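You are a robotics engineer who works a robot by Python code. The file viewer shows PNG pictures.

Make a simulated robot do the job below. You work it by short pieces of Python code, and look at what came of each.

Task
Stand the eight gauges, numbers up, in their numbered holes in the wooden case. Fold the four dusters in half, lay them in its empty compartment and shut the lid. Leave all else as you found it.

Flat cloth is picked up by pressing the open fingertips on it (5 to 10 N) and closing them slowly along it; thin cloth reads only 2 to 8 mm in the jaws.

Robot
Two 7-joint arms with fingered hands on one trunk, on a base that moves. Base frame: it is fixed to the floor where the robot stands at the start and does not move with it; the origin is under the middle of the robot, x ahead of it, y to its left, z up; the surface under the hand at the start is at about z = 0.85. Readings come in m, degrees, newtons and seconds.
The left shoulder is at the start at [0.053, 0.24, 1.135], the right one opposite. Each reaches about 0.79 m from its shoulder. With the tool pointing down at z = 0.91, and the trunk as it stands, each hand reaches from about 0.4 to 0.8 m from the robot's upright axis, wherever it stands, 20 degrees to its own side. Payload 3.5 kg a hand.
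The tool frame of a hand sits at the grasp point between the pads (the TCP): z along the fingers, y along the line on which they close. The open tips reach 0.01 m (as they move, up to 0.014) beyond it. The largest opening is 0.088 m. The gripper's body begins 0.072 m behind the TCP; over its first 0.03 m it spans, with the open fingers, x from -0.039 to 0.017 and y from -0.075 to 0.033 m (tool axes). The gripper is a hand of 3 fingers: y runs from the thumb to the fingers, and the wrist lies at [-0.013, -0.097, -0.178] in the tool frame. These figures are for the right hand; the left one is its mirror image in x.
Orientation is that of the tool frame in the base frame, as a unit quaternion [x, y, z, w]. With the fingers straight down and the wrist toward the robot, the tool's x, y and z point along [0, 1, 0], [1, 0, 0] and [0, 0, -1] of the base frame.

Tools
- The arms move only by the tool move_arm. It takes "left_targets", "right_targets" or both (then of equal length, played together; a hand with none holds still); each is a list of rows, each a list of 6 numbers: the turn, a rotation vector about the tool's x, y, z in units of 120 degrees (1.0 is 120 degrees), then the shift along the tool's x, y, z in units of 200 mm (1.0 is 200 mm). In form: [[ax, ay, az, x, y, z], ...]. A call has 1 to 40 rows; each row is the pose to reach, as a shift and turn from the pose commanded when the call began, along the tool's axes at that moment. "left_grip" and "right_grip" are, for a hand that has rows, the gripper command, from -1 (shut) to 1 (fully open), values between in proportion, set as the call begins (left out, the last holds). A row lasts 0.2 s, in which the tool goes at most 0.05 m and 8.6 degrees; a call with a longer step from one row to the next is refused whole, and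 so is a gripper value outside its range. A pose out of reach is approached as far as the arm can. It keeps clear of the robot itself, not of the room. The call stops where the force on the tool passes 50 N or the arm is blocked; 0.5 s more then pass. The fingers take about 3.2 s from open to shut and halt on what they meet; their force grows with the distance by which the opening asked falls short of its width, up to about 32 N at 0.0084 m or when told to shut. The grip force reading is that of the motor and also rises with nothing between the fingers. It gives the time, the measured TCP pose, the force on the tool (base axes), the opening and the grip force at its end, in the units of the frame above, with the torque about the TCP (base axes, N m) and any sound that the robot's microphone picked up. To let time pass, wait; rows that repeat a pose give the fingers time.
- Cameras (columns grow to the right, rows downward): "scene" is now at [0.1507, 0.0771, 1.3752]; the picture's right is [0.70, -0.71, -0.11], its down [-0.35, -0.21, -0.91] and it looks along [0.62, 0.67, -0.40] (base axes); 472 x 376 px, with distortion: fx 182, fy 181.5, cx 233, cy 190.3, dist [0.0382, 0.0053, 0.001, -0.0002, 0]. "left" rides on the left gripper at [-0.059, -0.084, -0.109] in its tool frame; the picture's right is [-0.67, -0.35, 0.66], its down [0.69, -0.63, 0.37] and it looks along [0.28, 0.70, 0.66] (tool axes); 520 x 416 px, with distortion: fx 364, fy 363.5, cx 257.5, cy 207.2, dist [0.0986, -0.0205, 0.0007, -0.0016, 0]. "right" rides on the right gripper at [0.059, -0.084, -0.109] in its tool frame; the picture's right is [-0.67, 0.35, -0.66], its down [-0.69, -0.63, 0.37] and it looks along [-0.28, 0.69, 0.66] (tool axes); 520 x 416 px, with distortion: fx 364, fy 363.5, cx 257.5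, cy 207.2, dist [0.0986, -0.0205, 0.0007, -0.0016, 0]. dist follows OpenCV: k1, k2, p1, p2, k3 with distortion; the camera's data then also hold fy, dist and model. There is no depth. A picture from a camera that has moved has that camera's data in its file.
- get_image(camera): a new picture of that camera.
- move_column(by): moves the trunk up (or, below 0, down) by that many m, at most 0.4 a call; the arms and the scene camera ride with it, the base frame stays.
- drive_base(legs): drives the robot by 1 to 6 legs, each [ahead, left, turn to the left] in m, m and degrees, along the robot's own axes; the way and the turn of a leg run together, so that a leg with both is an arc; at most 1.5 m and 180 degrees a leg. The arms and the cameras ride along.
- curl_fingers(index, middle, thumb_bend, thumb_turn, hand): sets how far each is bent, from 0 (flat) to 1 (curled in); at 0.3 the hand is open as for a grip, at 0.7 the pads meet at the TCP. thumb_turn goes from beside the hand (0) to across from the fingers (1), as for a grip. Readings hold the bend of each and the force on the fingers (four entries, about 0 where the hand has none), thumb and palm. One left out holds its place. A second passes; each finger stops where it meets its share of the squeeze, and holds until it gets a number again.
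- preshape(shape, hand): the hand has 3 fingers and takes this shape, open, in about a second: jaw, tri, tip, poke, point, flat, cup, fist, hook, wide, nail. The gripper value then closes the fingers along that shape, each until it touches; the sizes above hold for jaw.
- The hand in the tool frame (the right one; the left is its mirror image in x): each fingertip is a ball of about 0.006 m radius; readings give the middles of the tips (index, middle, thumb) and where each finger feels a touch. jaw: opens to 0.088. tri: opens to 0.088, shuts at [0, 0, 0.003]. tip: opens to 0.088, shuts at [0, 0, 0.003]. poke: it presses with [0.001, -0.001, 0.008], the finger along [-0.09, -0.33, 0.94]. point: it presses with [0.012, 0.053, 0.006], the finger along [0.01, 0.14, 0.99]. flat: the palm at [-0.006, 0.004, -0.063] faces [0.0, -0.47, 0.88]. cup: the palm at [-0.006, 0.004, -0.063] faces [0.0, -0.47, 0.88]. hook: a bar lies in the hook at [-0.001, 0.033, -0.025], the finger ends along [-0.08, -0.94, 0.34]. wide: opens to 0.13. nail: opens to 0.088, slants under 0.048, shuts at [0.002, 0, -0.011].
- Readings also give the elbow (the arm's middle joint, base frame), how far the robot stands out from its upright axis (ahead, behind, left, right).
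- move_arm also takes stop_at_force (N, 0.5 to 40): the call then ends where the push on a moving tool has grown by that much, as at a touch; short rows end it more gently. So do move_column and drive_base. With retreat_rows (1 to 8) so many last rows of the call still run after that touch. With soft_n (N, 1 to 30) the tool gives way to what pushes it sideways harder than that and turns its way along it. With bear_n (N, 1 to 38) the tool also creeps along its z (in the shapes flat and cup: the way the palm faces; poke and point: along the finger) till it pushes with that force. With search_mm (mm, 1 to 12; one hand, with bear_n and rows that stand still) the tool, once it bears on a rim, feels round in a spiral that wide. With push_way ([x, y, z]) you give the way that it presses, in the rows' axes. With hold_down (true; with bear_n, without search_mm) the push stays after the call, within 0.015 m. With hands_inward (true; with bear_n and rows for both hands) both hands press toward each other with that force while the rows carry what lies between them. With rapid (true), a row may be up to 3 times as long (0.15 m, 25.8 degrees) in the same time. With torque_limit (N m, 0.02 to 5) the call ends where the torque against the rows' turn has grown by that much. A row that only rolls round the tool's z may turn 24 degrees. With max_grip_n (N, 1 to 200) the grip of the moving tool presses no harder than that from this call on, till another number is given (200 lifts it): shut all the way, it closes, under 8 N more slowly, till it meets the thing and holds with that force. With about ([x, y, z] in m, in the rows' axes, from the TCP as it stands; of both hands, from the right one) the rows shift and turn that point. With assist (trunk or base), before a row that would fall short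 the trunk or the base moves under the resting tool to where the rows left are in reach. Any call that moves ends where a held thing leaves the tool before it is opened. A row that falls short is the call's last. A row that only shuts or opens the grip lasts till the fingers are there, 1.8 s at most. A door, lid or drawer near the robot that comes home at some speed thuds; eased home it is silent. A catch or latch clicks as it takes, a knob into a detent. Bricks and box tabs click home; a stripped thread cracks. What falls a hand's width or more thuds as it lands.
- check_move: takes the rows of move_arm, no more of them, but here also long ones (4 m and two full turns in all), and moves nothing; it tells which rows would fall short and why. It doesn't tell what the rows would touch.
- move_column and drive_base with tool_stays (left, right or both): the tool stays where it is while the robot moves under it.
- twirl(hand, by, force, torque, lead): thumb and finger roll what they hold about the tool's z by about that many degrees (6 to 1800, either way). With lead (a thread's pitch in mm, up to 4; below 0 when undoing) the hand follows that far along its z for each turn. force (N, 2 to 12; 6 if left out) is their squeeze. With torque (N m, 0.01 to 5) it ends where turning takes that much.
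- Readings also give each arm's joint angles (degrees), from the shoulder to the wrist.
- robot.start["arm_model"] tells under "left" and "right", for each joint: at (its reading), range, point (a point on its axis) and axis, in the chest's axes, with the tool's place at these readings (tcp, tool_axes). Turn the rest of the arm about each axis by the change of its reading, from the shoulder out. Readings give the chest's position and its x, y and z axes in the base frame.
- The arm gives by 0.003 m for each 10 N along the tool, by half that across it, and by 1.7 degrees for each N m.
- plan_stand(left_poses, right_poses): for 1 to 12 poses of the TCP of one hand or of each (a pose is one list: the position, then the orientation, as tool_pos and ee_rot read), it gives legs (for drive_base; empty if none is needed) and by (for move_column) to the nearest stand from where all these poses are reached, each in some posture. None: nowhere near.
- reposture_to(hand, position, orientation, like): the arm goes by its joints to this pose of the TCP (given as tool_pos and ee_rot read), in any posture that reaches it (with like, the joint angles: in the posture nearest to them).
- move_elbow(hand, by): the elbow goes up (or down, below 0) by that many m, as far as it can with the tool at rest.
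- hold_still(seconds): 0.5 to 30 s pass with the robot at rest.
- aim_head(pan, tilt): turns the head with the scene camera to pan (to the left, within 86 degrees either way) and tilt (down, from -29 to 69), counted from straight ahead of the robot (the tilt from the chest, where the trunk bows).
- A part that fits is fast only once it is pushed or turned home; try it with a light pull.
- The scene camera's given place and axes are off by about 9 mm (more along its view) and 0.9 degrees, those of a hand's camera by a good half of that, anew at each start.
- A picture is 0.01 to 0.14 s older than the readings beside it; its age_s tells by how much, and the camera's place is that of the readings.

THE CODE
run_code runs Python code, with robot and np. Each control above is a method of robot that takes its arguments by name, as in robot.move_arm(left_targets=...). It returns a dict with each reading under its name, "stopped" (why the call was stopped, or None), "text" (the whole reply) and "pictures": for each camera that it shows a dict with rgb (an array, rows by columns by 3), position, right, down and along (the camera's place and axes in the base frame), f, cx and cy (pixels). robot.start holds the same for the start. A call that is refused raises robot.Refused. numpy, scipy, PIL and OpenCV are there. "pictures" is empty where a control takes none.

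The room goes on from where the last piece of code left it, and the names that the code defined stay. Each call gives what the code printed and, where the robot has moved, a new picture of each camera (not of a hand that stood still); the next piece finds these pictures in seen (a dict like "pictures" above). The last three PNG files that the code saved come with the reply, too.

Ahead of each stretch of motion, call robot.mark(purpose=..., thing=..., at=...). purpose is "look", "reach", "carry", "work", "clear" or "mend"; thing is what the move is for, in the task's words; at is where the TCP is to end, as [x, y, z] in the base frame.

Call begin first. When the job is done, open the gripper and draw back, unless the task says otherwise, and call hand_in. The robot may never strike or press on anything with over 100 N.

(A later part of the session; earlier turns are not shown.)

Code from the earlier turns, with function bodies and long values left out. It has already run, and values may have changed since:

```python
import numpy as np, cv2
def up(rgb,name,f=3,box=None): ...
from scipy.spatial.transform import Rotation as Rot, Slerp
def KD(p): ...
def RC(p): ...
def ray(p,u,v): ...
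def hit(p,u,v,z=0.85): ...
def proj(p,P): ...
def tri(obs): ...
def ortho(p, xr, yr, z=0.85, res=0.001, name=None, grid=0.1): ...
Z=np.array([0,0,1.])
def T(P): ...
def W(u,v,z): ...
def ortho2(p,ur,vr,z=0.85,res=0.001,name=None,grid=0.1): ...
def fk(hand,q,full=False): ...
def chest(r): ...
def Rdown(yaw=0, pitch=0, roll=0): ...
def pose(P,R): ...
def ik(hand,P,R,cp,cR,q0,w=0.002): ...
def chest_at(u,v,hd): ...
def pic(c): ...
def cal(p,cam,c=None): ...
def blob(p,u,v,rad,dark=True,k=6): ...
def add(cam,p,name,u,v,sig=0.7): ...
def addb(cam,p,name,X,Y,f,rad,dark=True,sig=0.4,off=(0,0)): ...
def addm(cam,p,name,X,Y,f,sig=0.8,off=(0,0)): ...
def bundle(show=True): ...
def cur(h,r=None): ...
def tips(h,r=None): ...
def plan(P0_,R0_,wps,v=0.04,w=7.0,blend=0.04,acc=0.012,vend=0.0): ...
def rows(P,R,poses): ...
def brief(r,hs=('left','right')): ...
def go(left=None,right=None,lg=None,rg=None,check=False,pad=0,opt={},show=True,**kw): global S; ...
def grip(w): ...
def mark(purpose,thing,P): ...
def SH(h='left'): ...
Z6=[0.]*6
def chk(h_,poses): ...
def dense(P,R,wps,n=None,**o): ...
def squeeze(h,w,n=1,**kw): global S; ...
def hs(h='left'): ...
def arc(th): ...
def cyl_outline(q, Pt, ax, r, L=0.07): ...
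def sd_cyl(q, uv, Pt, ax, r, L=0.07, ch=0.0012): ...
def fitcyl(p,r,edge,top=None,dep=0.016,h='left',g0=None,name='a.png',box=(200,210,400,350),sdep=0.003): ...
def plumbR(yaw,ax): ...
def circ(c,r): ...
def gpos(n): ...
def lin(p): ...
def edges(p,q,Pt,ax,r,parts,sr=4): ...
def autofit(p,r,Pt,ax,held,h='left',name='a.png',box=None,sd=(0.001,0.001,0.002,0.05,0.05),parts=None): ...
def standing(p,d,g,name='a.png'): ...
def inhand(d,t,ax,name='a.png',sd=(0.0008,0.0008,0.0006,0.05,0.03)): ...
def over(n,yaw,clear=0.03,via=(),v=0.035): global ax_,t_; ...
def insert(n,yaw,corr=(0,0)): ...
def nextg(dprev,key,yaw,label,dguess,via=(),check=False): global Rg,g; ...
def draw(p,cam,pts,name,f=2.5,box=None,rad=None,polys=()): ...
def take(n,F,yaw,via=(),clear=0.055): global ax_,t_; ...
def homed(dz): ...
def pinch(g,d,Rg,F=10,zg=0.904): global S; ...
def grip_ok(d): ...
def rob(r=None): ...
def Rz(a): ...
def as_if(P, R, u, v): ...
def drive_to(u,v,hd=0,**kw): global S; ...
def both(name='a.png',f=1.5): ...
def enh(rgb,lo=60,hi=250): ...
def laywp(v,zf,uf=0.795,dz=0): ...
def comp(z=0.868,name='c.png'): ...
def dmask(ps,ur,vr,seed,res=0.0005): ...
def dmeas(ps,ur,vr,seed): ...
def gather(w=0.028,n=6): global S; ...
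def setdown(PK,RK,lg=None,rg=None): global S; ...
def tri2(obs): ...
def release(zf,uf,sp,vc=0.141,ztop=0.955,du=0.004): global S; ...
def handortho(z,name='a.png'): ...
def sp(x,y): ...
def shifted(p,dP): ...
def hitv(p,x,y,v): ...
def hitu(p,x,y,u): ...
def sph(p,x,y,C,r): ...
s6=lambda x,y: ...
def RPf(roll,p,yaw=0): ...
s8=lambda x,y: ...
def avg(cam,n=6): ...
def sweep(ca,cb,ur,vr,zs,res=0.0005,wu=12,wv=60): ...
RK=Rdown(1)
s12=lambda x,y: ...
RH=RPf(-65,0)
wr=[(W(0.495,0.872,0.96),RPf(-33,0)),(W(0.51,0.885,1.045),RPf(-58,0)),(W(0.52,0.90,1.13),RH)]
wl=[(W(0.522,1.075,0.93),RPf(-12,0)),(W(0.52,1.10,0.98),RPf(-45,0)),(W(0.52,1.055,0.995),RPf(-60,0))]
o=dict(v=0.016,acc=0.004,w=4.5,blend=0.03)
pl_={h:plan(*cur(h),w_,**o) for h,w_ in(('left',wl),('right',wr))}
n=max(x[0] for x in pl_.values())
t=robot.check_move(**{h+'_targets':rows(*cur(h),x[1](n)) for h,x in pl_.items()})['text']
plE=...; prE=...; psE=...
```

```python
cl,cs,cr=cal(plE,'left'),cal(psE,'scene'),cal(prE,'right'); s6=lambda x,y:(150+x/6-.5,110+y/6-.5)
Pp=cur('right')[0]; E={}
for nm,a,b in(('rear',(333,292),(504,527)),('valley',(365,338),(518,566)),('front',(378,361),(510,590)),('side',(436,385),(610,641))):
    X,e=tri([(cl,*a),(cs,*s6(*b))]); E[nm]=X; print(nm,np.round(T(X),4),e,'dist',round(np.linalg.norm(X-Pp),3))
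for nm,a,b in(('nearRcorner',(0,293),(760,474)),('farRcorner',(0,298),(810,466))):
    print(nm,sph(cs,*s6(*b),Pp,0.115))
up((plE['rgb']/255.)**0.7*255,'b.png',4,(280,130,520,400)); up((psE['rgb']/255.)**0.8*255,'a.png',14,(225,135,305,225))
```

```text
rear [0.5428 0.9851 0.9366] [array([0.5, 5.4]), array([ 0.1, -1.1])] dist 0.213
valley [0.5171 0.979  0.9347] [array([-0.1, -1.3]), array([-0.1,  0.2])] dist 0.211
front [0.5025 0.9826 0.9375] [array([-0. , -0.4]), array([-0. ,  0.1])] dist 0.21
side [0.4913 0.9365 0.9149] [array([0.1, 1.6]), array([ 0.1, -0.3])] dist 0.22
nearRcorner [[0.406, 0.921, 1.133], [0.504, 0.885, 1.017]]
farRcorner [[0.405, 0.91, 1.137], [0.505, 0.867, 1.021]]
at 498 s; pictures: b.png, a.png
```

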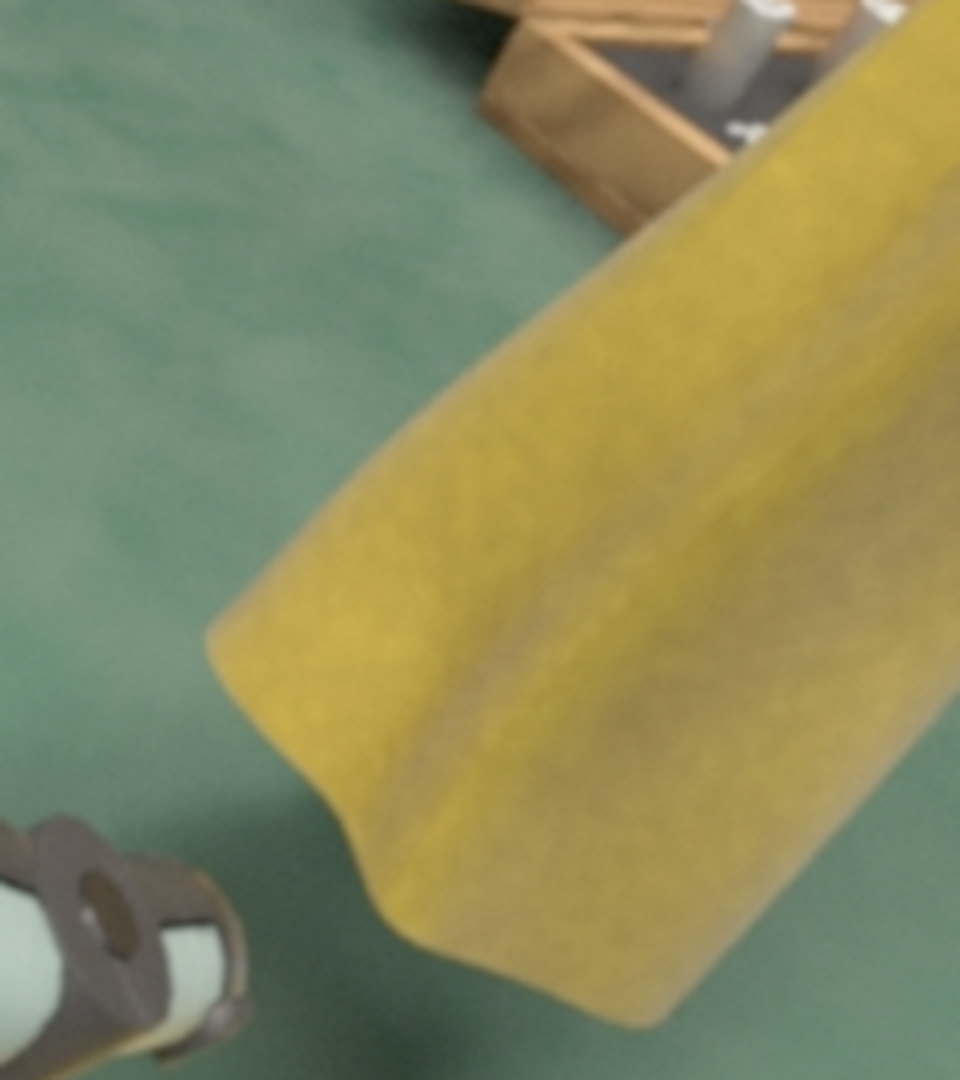

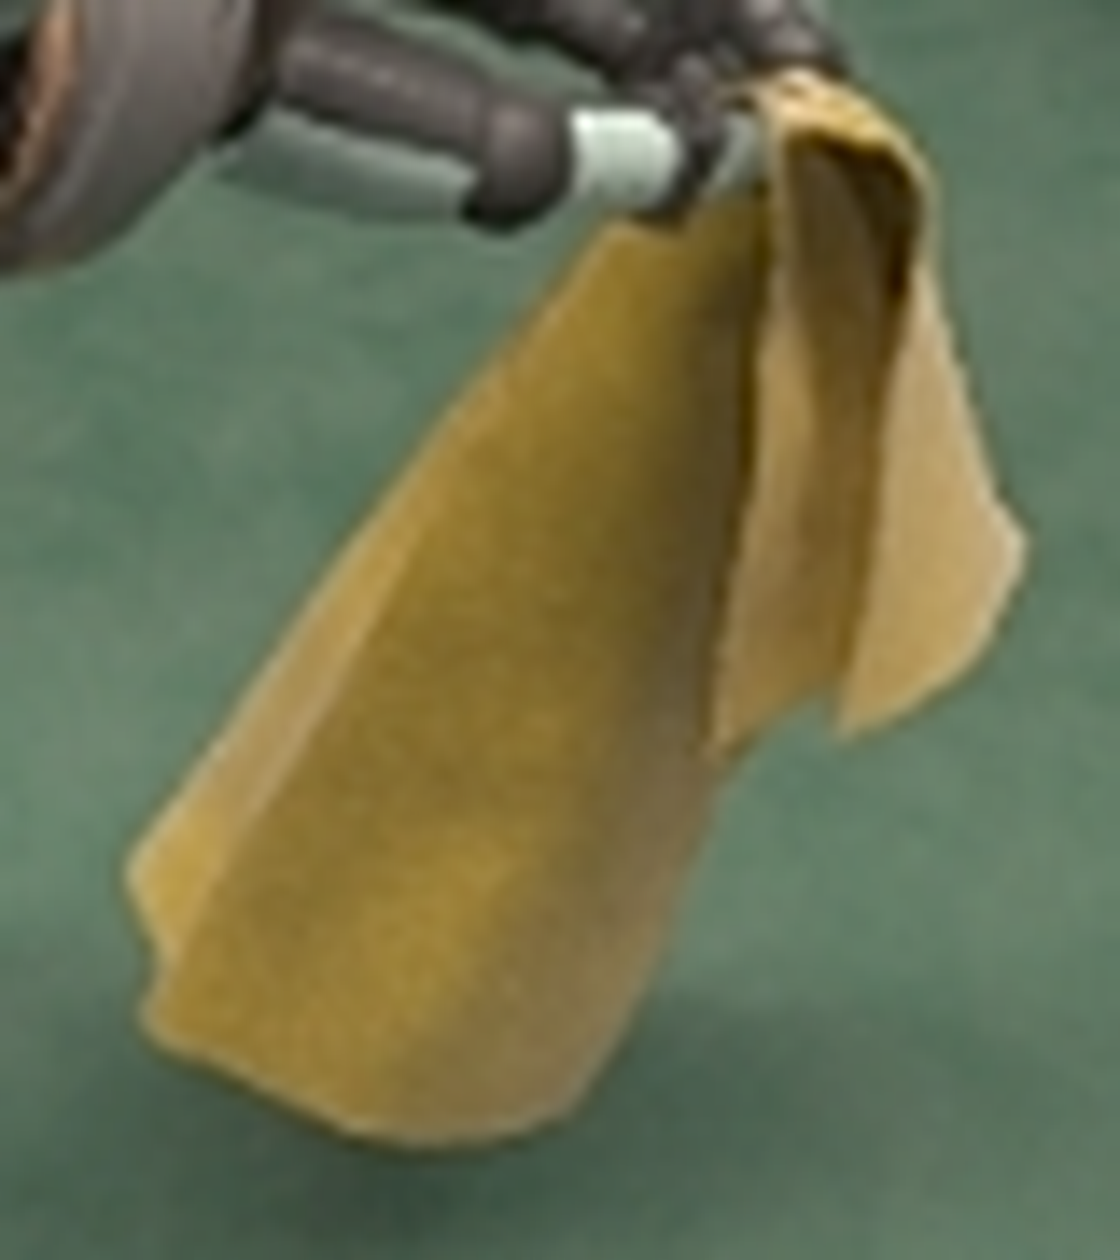

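```python
RLp=RPf(-65,8); Pq=W(0.5225,0.9575,0.9548)
wl=[(Pq-RLp[:,2]*0.045,RLp,0.018),(Pq,RLp,0.01)]
o=dict(v=0.018,acc=0.004,blend=0.015)
t=chk('left',plan(*cur('left'),wl,**o)[1](10)); print(t)
if t.startswith('every'):
    mark('reach','yellow duster',Pq)
    go(left=wl,opt=o,lg=grip(0.076))
    plE=pic('left'); psE=pic('scene'); prE=pic('right')
    up((np.hstack([plE['rgb'],prE['rgb']])/255.)**0.8*255,'b.png',1.5); up((psE['rgb']/255.)**0.8*255,'a.png',10,(195,135,305,230))
```

```text
every row is in reach
t 501.3 stopped None base [-0.3136, 0.9367, 21.7] chest [-0.2986, 0.9423, 1.1451]
left [0.5221 0.9571 0.9556] ypr [ 19.2 -23.3 -62.8] F [0.4 2.4 0.8] M [-0.18, 0.39, -0.39] w 0.0767 g 0.1 ff [0.1, 0.0, 0.0, 0.0, 0.1, 0.1] q [30, 29, -37, 126, 31, -59, 112] elb [0.27 1.34 0.9 ]
>> ["left joints allow a turn about the tool's z of: [270.0, -50.0]"]
at 501 s; pictures: scene, left, b.png, a.png
```

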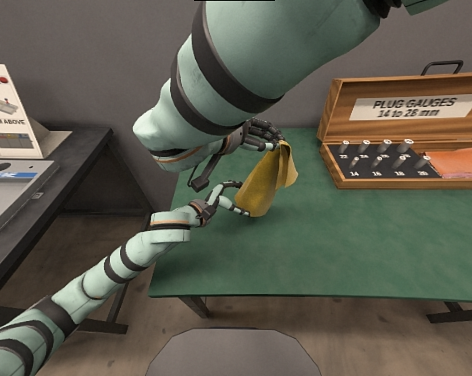

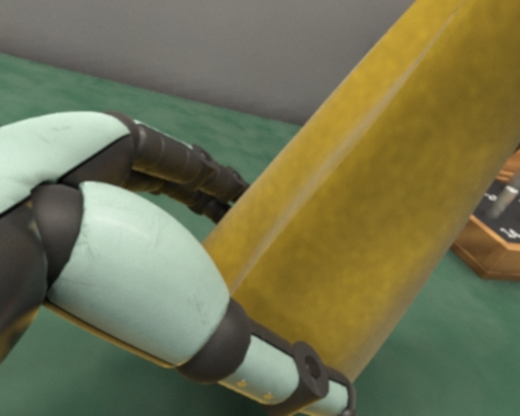

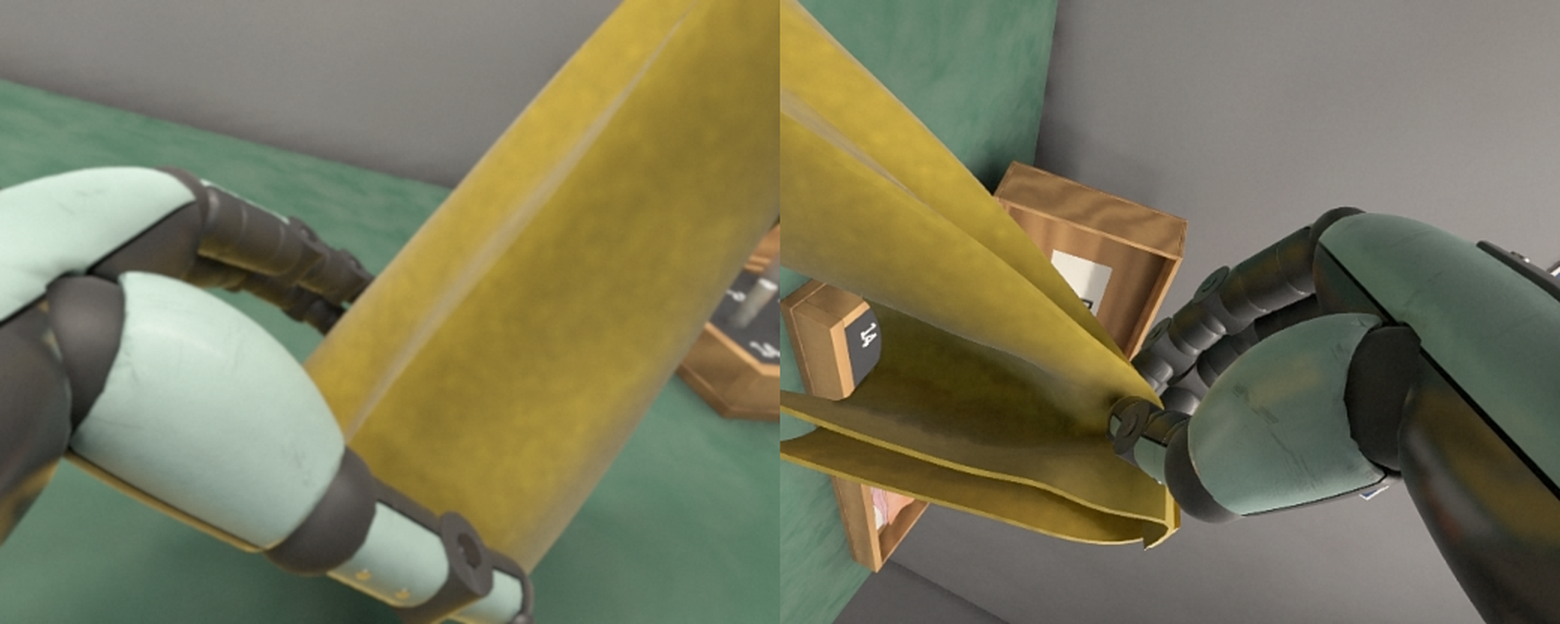

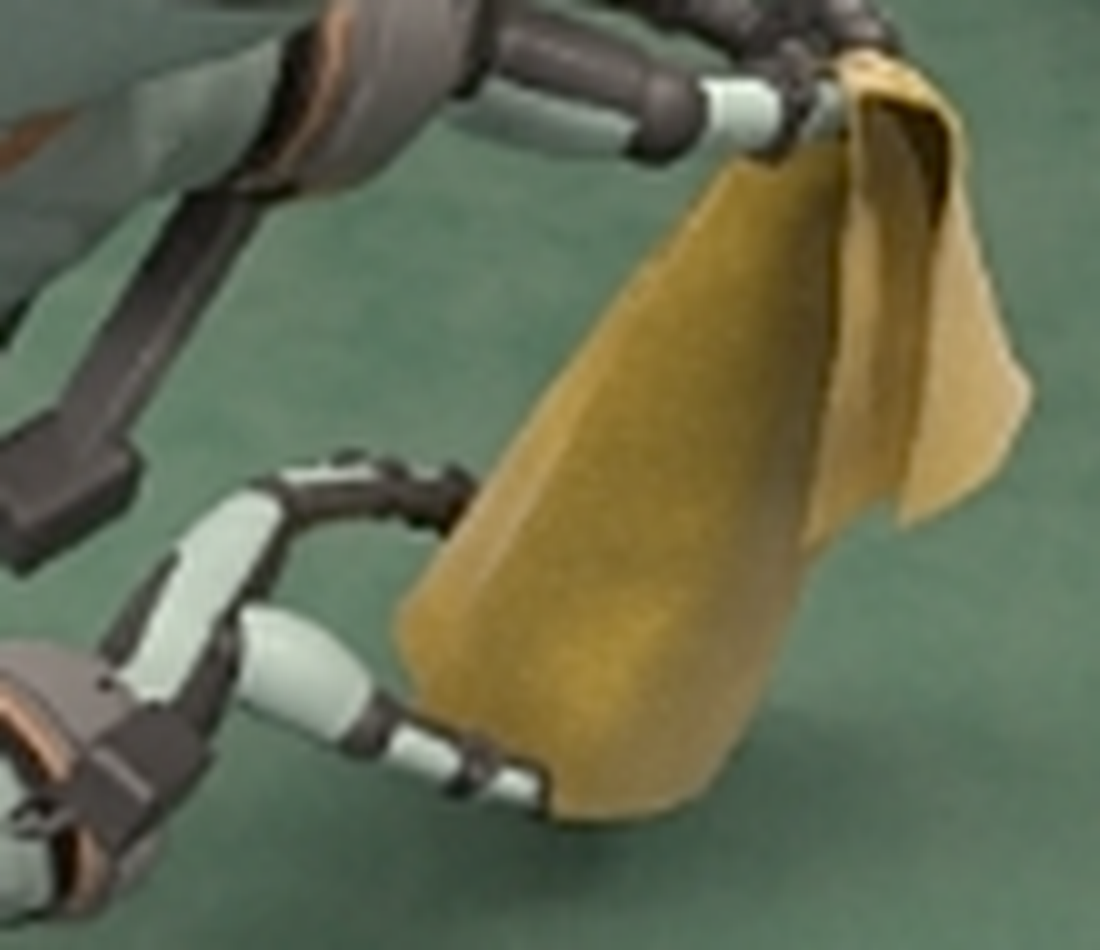

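```python
S=robot.move_arm(left_targets=[Z6]*3,left_grip=grip(0.02)); brief(S,['left'])
plE=pic('left'); psE=pic('scene'); prE=pic('right')
up((np.hstack([plE['rgb'],prE['rgb']])/255.)**0.8*255,'b.png',1.5); up((psE['rgb']/255.)**0.8*255,'a.png',10,(195,135,305,230))
```

```text
t 503.6 stopped None base [-0.3136, 0.9367, 21.7] chest [-0.2986, 0.9423, 1.1451]
left [0.5222 0.9573 0.9557] ypr [ 19.2 -23.3 -62.8] F [0.3 2.1 0.9] M [-0.13, 0.34, -0.38] w 0.012 g 1.3 ff [0.0, 0.1, 0.0, 0.0, 0.0, 0.1] q [30, 29, -37, 126, 31, -59, 112] elb [0.27 1.34 0.9 ]
>> ["left joints allow a turn about the tool's z of: [270.0, -50.0]"]
at 504 s; pictures: scene, left, b.png, a.png
```

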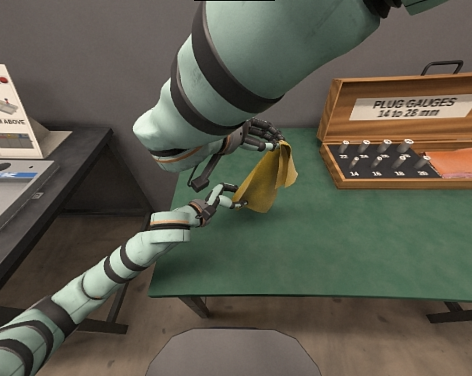

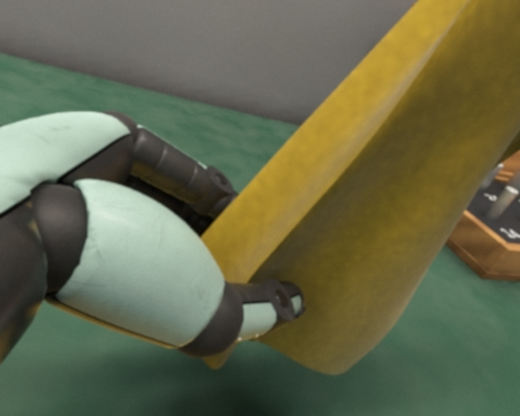

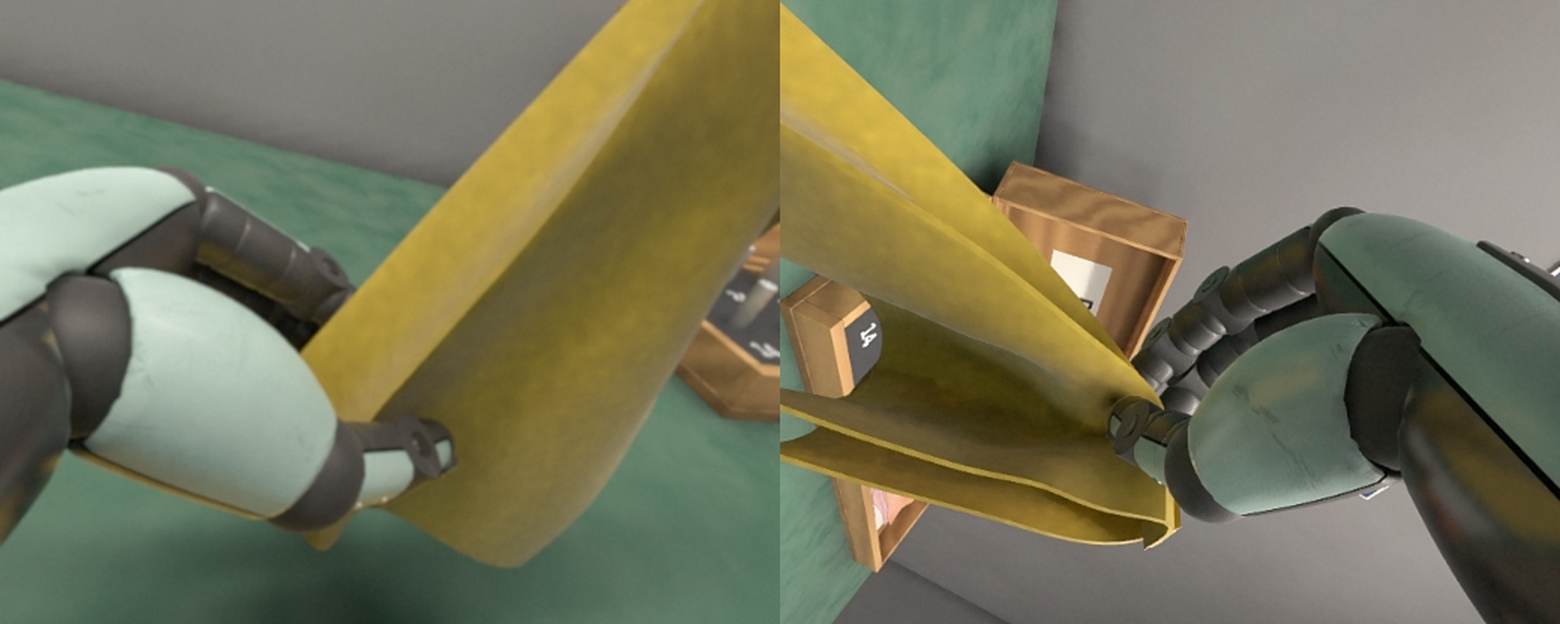

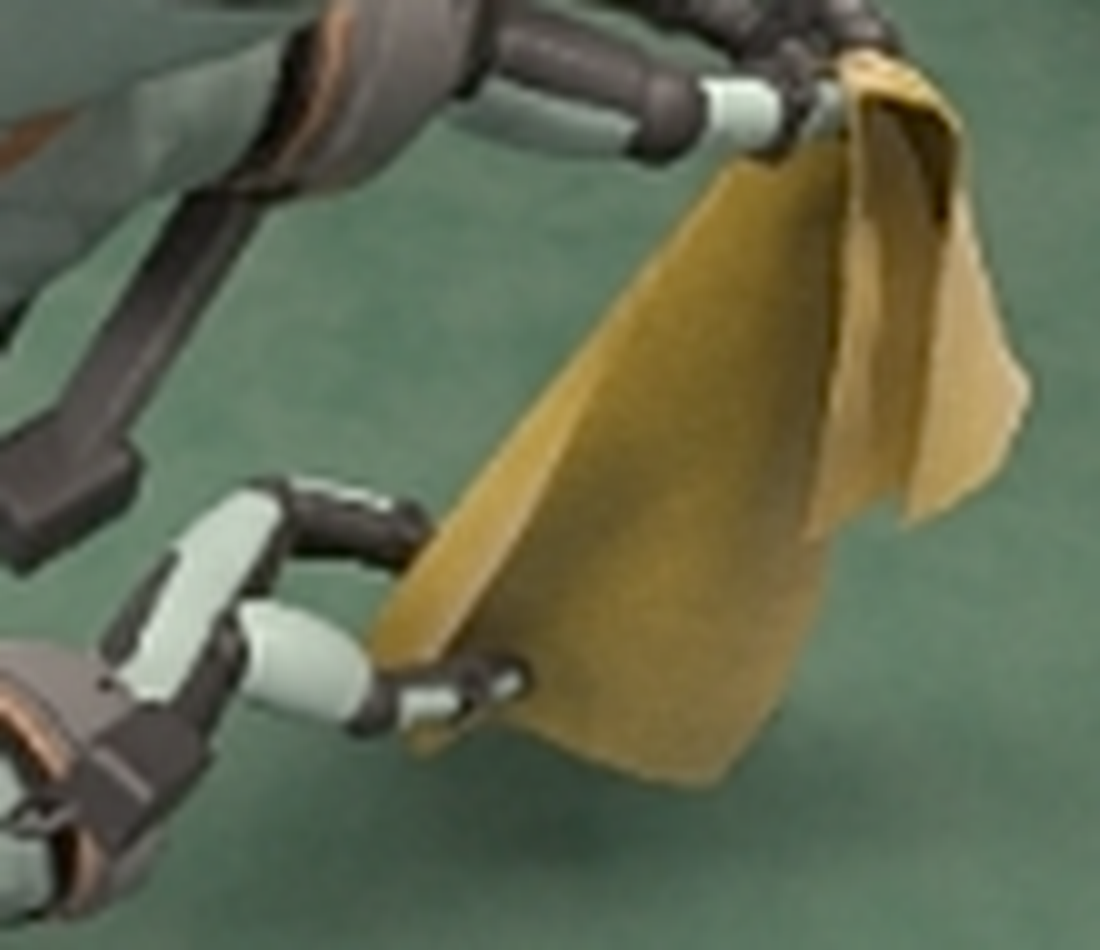

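```python
S=robot.move_arm(left_targets=[Z6]*2,left_grip=-1,max_grip_n=11); brief(S,['left']); print(S['left_fingertips'])
(PL,RL),(PR,RR_)=cur('left'),cur('right'); D=np.linalg.norm(PL-PR); print(D)
PL1,PR1=W(0.51,1.077,0.990),W(0.51,0.895,1.012)
C0=(PL+PR)/2; C1=(PL1+PR1)/2; d0=(PL-PR)/D; D1=np.linalg.norm(PL1-PR1); d1=(PL1-PR1)/D1
rot=Rot.align_vectors([d1],[d0])[0].as_rotvec()
n=18; ts=(1-np.cos(np.pi*np.arange(1,n+1)/n))/2
slL=Slerp([0,1],Rot.from_matrix([RL,Rdown(0)])); slR=Slerp([0,1],Rot.from_matrix([RR_,Rdown(0)]))
pl_=[];pr_=[]
for t in ts:
    d=Rot.from_rotvec(rot*t).apply(d0)*(D+(D1-D)*t-0.003*np.sin(np.pi*t))/2; C=C0+(C1-C0)*t+Z*0.008*np.sin(np.pi*t)
    pl_.append((C+d,slL(t).as_matrix())); pr_.append((C-d,slR(t).as_matrix()))
A=dict(left_targets=rows(PL,RL,pl_),right_targets=rows(PR,RR_,pr_))
t=robot.check_move(**A)['text']; print(t[:200])
if t.startswith('every row') and S['left_grip_force']>7:
    mark('work','yellow duster',PL1)
    S=robot.move_arm(**A); brief(S)
plE,prE,psE=pic('left'),pic('right'),pic('scene')
up((np.hstack([plE['rgb'],prE['rgb']])/255.)**0.75*255,'b.png',1.5); up((psE['rgb']/255.)**0.75*255,'a.png',8,(160,160,310,260))
```

```text
t 505.4 stopped None base [-0.3136, 0.9367, 21.7] chest [-0.2986, 0.9423, 1.1451]
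left [0.5222 0.9572 0.9557] ypr [ 19.2 -23.3 -62.8] F [0.4 2.2 0.8] M [-0.16, 0.31, -0.44] w 0.006 g 11.6 ff [0.1, 0.0, 0.1, 0.0, 0.0, 0.1] q [30, 29, -37, 126, 31, -59, 112] elb [0.27 1.34 0.9 ]
>> ["left joints allow a turn about the tool's z of: [270.0, -50.0]"]
[[-0.0049, 0.0058, 0.0014], [0.0092, 0.0043, 0.0024], [-0.0004, -0.0061, 0.0011]]
0.1836137249771924
every row is in reach
left fingertips at the last pose, as now bent (base frame): [[0.071, 1.188, 0.987], [0.064, 1.2, 0.987], [0.058, 1.188, 0.988]]
right fingertips at the last pose, as now bent (ba
t 510.3 stopped None base [-0.3136, 0.9367, 21.7] chest [-0.2975, 0.9418, 1.1447]
left [0.51   1.0767 0.9892] ypr [-0.1 -0.3 -0.1] F [0.4 0.3 0.3] M [-0.1, 0.2, -0.11] w 0.0057 g 10.5 ff [0.1, 0.0, 0.0, 0.0, 0.0, 0.0] q [74, 49, -52, 131, 96, -130, 131] elb [0.4  1.37 1.1 ]
right [0.5097 0.8952 1.0123] ypr [ 0.   0.3 -0.4] F [0.7 0.4 0.8] M [-0.12, 0.12, -0.2] w 0.0099 g 12.8 ff [0.0, 0.0, 0.1, 0.1, 0.0, 0.1] q [131, 55, -112, 129, -131, 72, -93] elb [0.36 0.64 1.34]
>> ["left joints allow a turn about the tool's z of: [150.0, -30.0]", "right joints allow a turn about the tool's z of: [290.0, -50.0]"]
at 511 s; pictures: scene, right, left, b.png, a.png
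```

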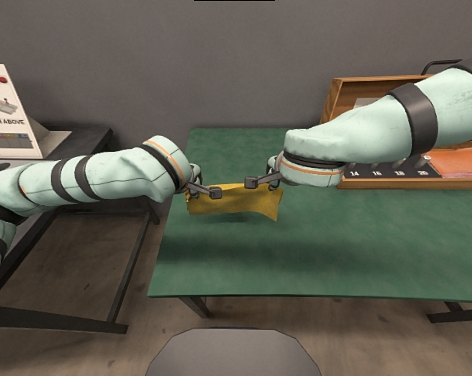

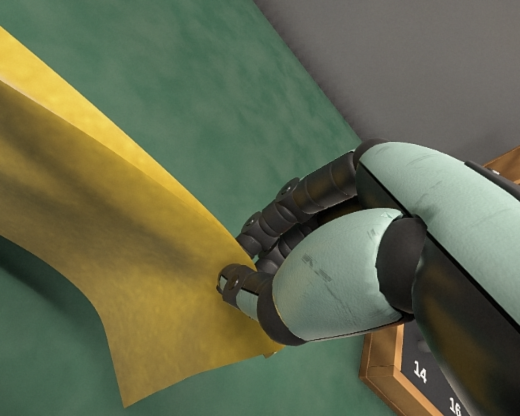

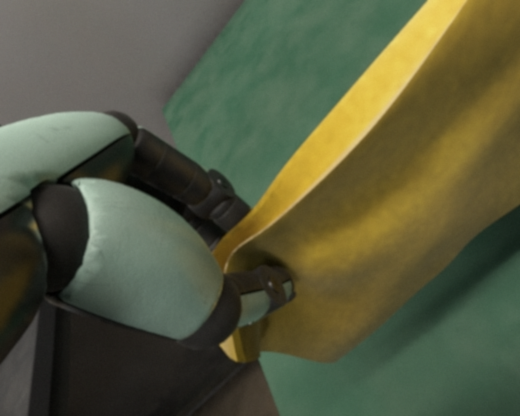

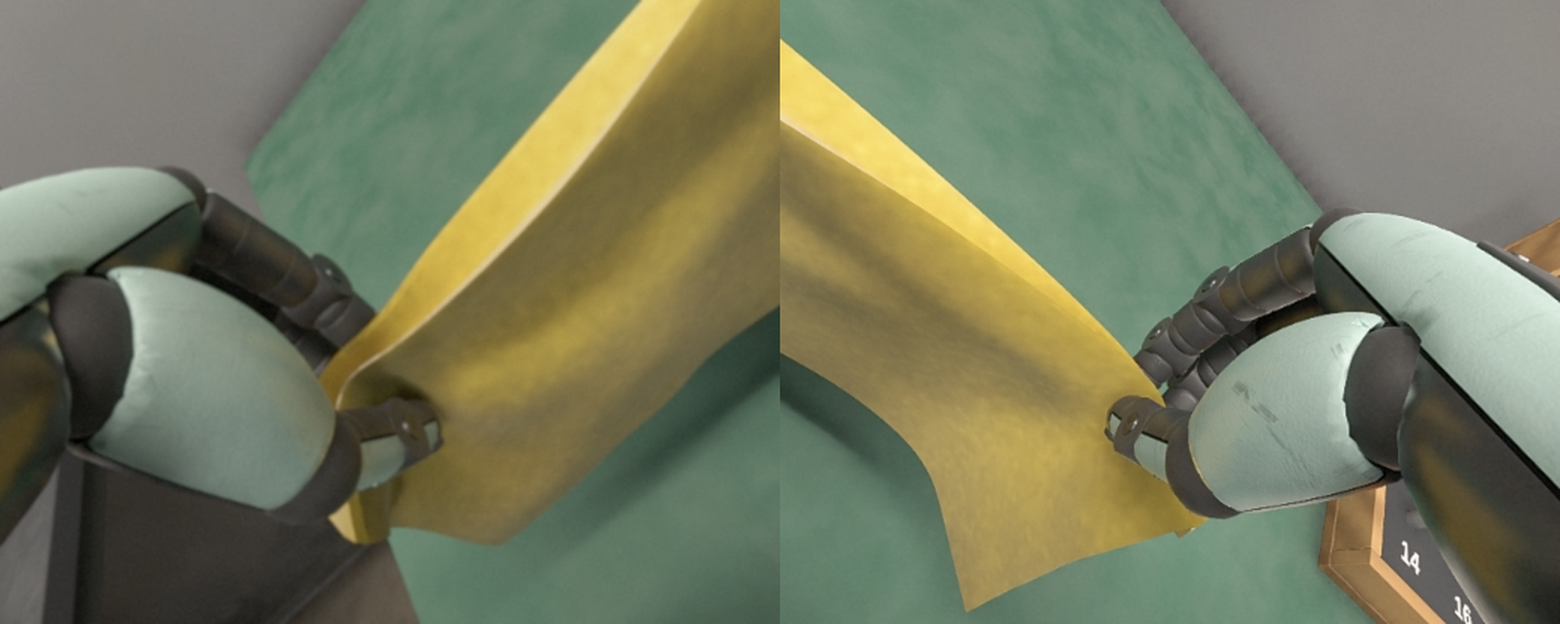

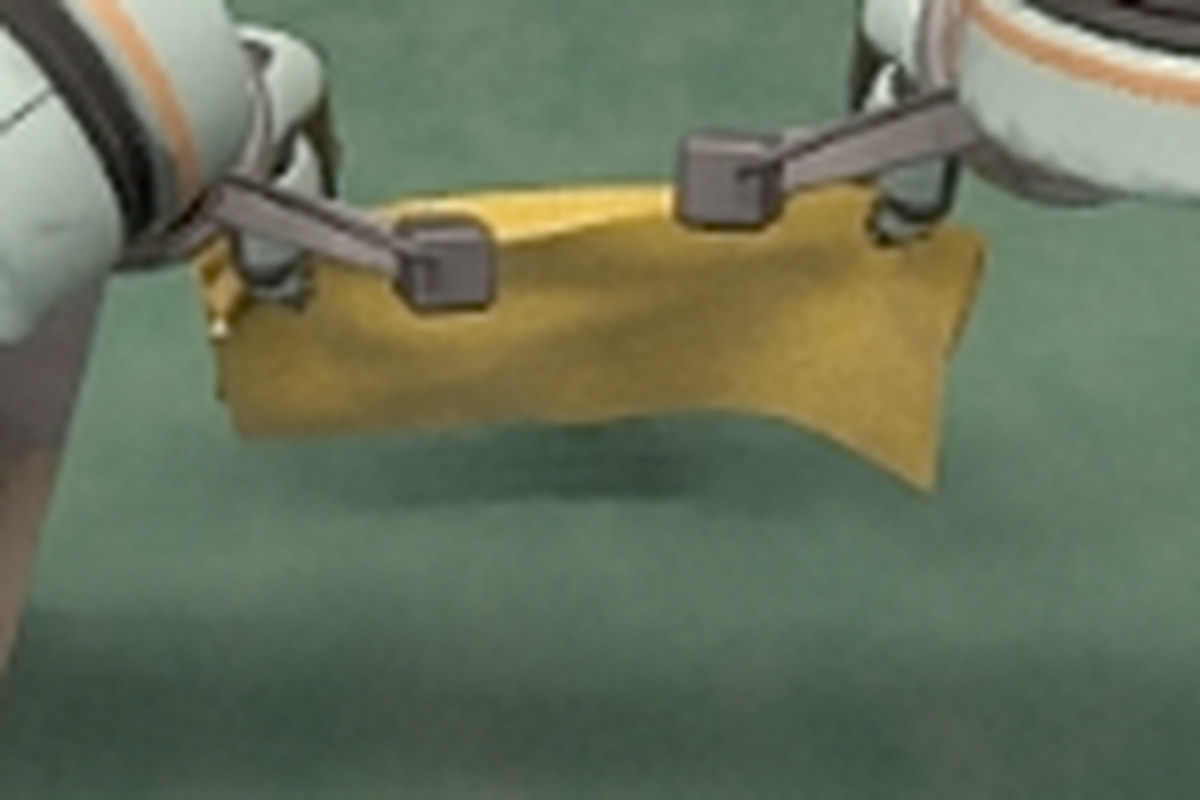

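```python
cl,cs,cr=cal(plE,'left'),cal(psE,'scene'),cal(prE,'right'); s8=lambda x,y:(160+x/8-.5,160+y/8-.5)
for nm,c,a,b,h in(('Lcorner',cl,(333,362),(238,438),'left'),('Rcorner',cr,(125,407),(932,492),'right'),('Llip',cl,(238,362),(220,330),'left'),('Lneck',cl,(262,350),(220,350),'left'),('Rloop',cr,(282,346),(984,240),'right'),('wave',cr,(95,310),(770,415),'right')):
    X,e=tri([(c,*a),(cs,*s8(*b))]); print(nm,np.round(T(X),4),e,np.round(T(X-cur(h)[0]),3))
def avg(cam,n=4):
    p=pic(cam); q=dict(p); q['rgb']=np.mean([p['rgb'].astype(float)]+[pic(cam)['rgb'].astype(float) for _ in range(n-1)],0); return q
a=avg('scene',6); up((a['rgb']/255.)**0.6*255,'a.png',22,(178,180,222,222))
up((avg('left',3)['rgb']/255.)**0.6*255,'b.png',5,(190,190,380,390))
up((a['rgb']/255.)**0.6*255,'c.png',20,(250,178,294,228))
```

```text
Lcorner [0.5032 1.1085 0.9043] [array([0.7, 0.1]), array([-0.1, -0.1])] [-0.007  0.032 -0.085]
Rcorner [0.4761 0.8706 0.9154] [array([0.6, 0.1]), array([-0.1,  0.1])] [-0.034 -0.025 -0.097]
Llip [0.4817 1.093  1.0001] [array([4.4, 3.5]), array([-0.2, -0.7])] [-0.028  0.016  0.011]
Lneck [0.494  1.1004 0.9736] [array([4.8, 3.1]), array([-0.3, -0.8])] [-0.016  0.024 -0.016]
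Rloop [0.4957 0.8722 1.0235] [array([ 0., -0.]), array([-0.,  0.])] [-0.014 -0.023  0.011]
wave [0.4981 0.9206 0.9293] [array([-6.2, -3. ]), array([ 1.2, -0.3])] [-0.012  0.025 -0.083]
at 511 s; pictures: a.png, b.png, c.png
```

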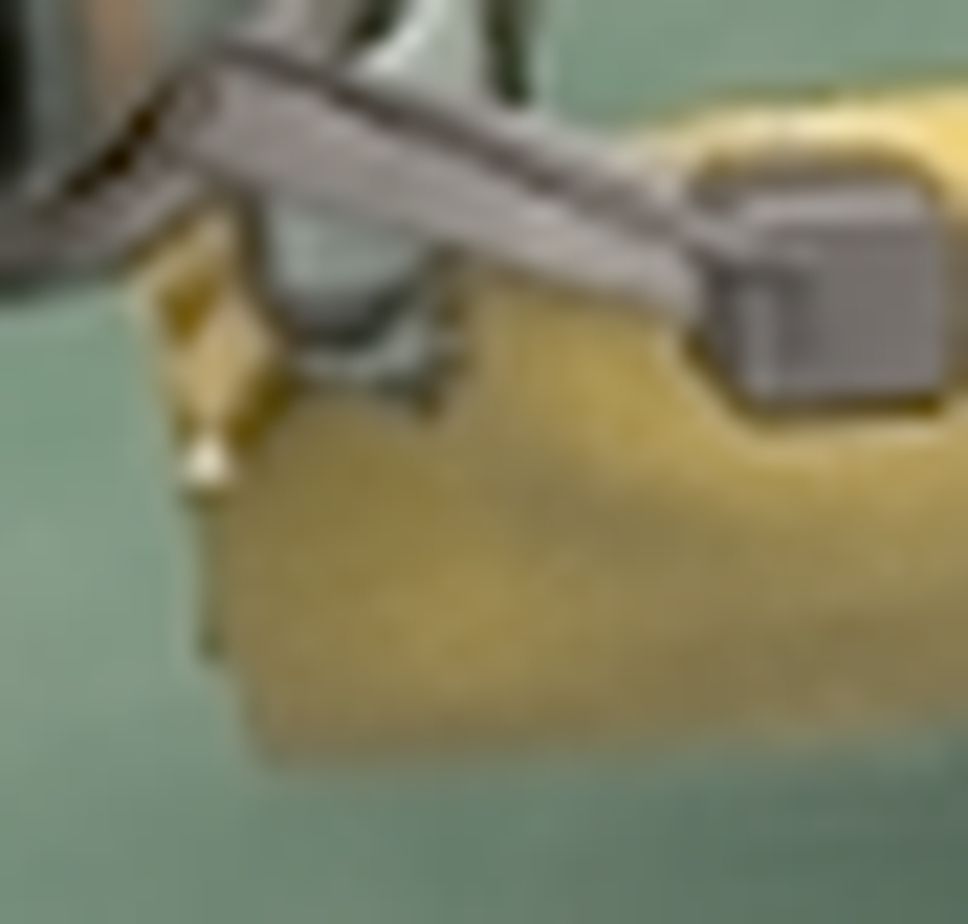

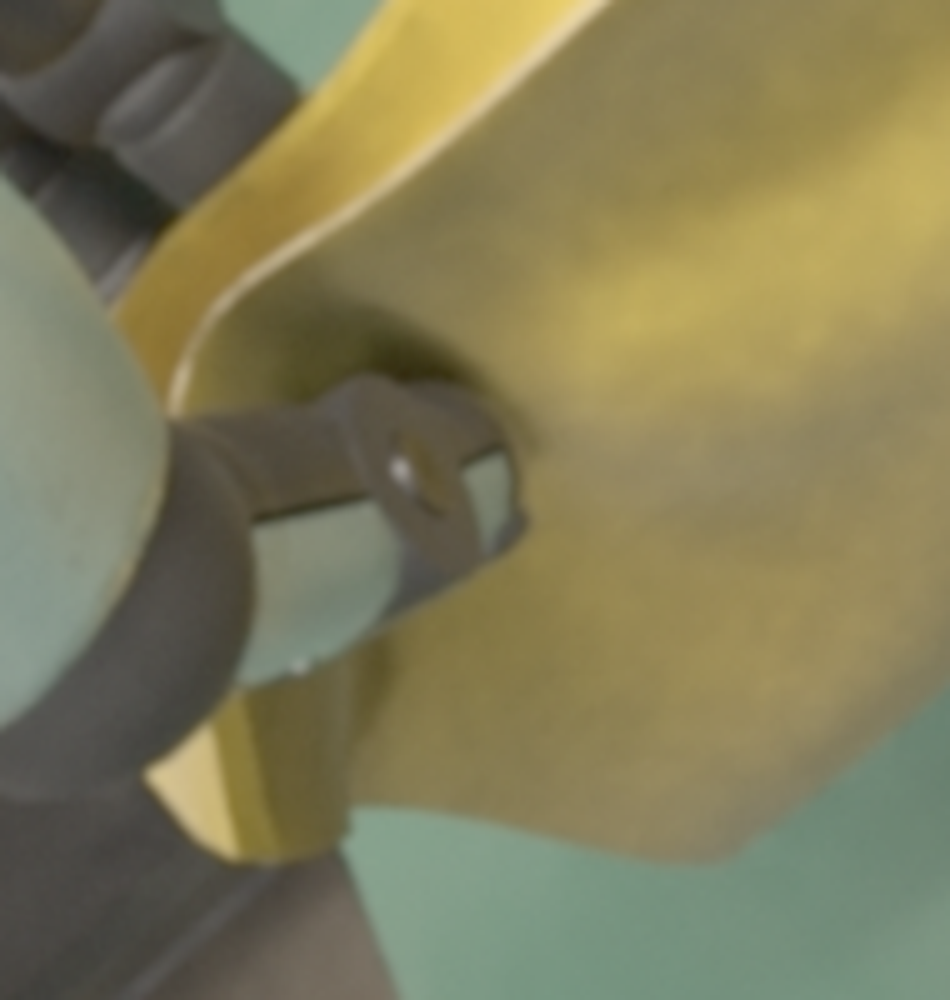

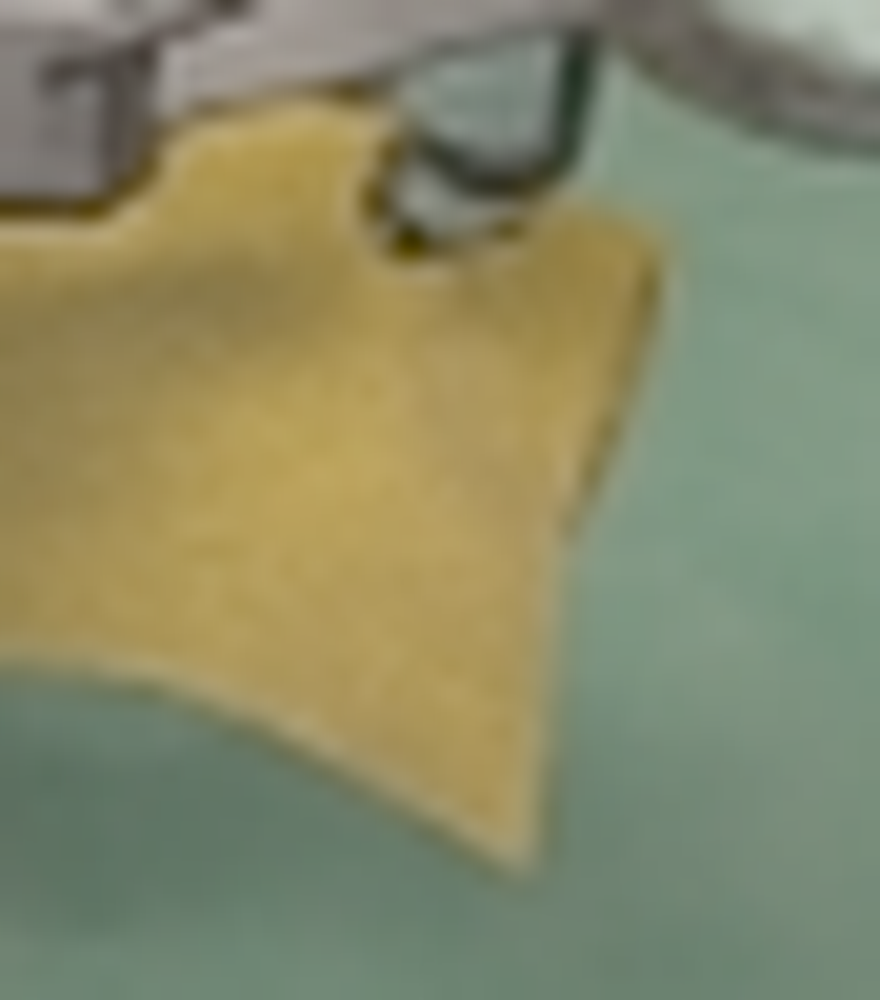

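```python
mark('carry','yellow duster',W(0.785,0.228,0.895))
drive_to(0.110,0.152); brief(S)
plE,prE,psE=pic('left'),pic('right'),pic('scene')
up((np.hstack([plE['rgb'],prE['rgb']])/255.)**0.75*255,'b.png',1.5); comp(0.876,'c.png'); up((psE['rgb']/255.)**0.8*255,'a.png',2.5)
```

```text
base [0.1133 0.1381 0.    ] -0.2 None
t 515.2 stopped None base [0.0524, 0.1708, 22.1] chest [0.0653, 0.1785, 1.1447]
left [0.5557 0.2348 0.9894] ypr [ 0.1 -0.4 -0.2] F [ 1.  -0.2  0.2] M [0.0, -0.01, 0.04] w 0.0057 g 11.0 ff [0.0, 0.1, 0.1, 0.1, 0.1, 0.0] q [74, 49, -52, 130, 96, -130, 131] elb [0.44 0.53 1.1 ]
right [0.5562 0.0533 1.0128] ypr [ 0.3  0.3 -0.4] F [ 0.1 -1.4 -0.5] M [0.21, 0.14, -0.13] w 0.0099 g 13.2 ff [0.1, 0.1, 0.1, 0.0, 0.0, 0.0] q [131, 55, -112, 129, -131, 72, -93] elb [ 0.41 -0.2   1.34]
at 516 s; pictures: scene, right, left, b.png, c.png, a.png
```

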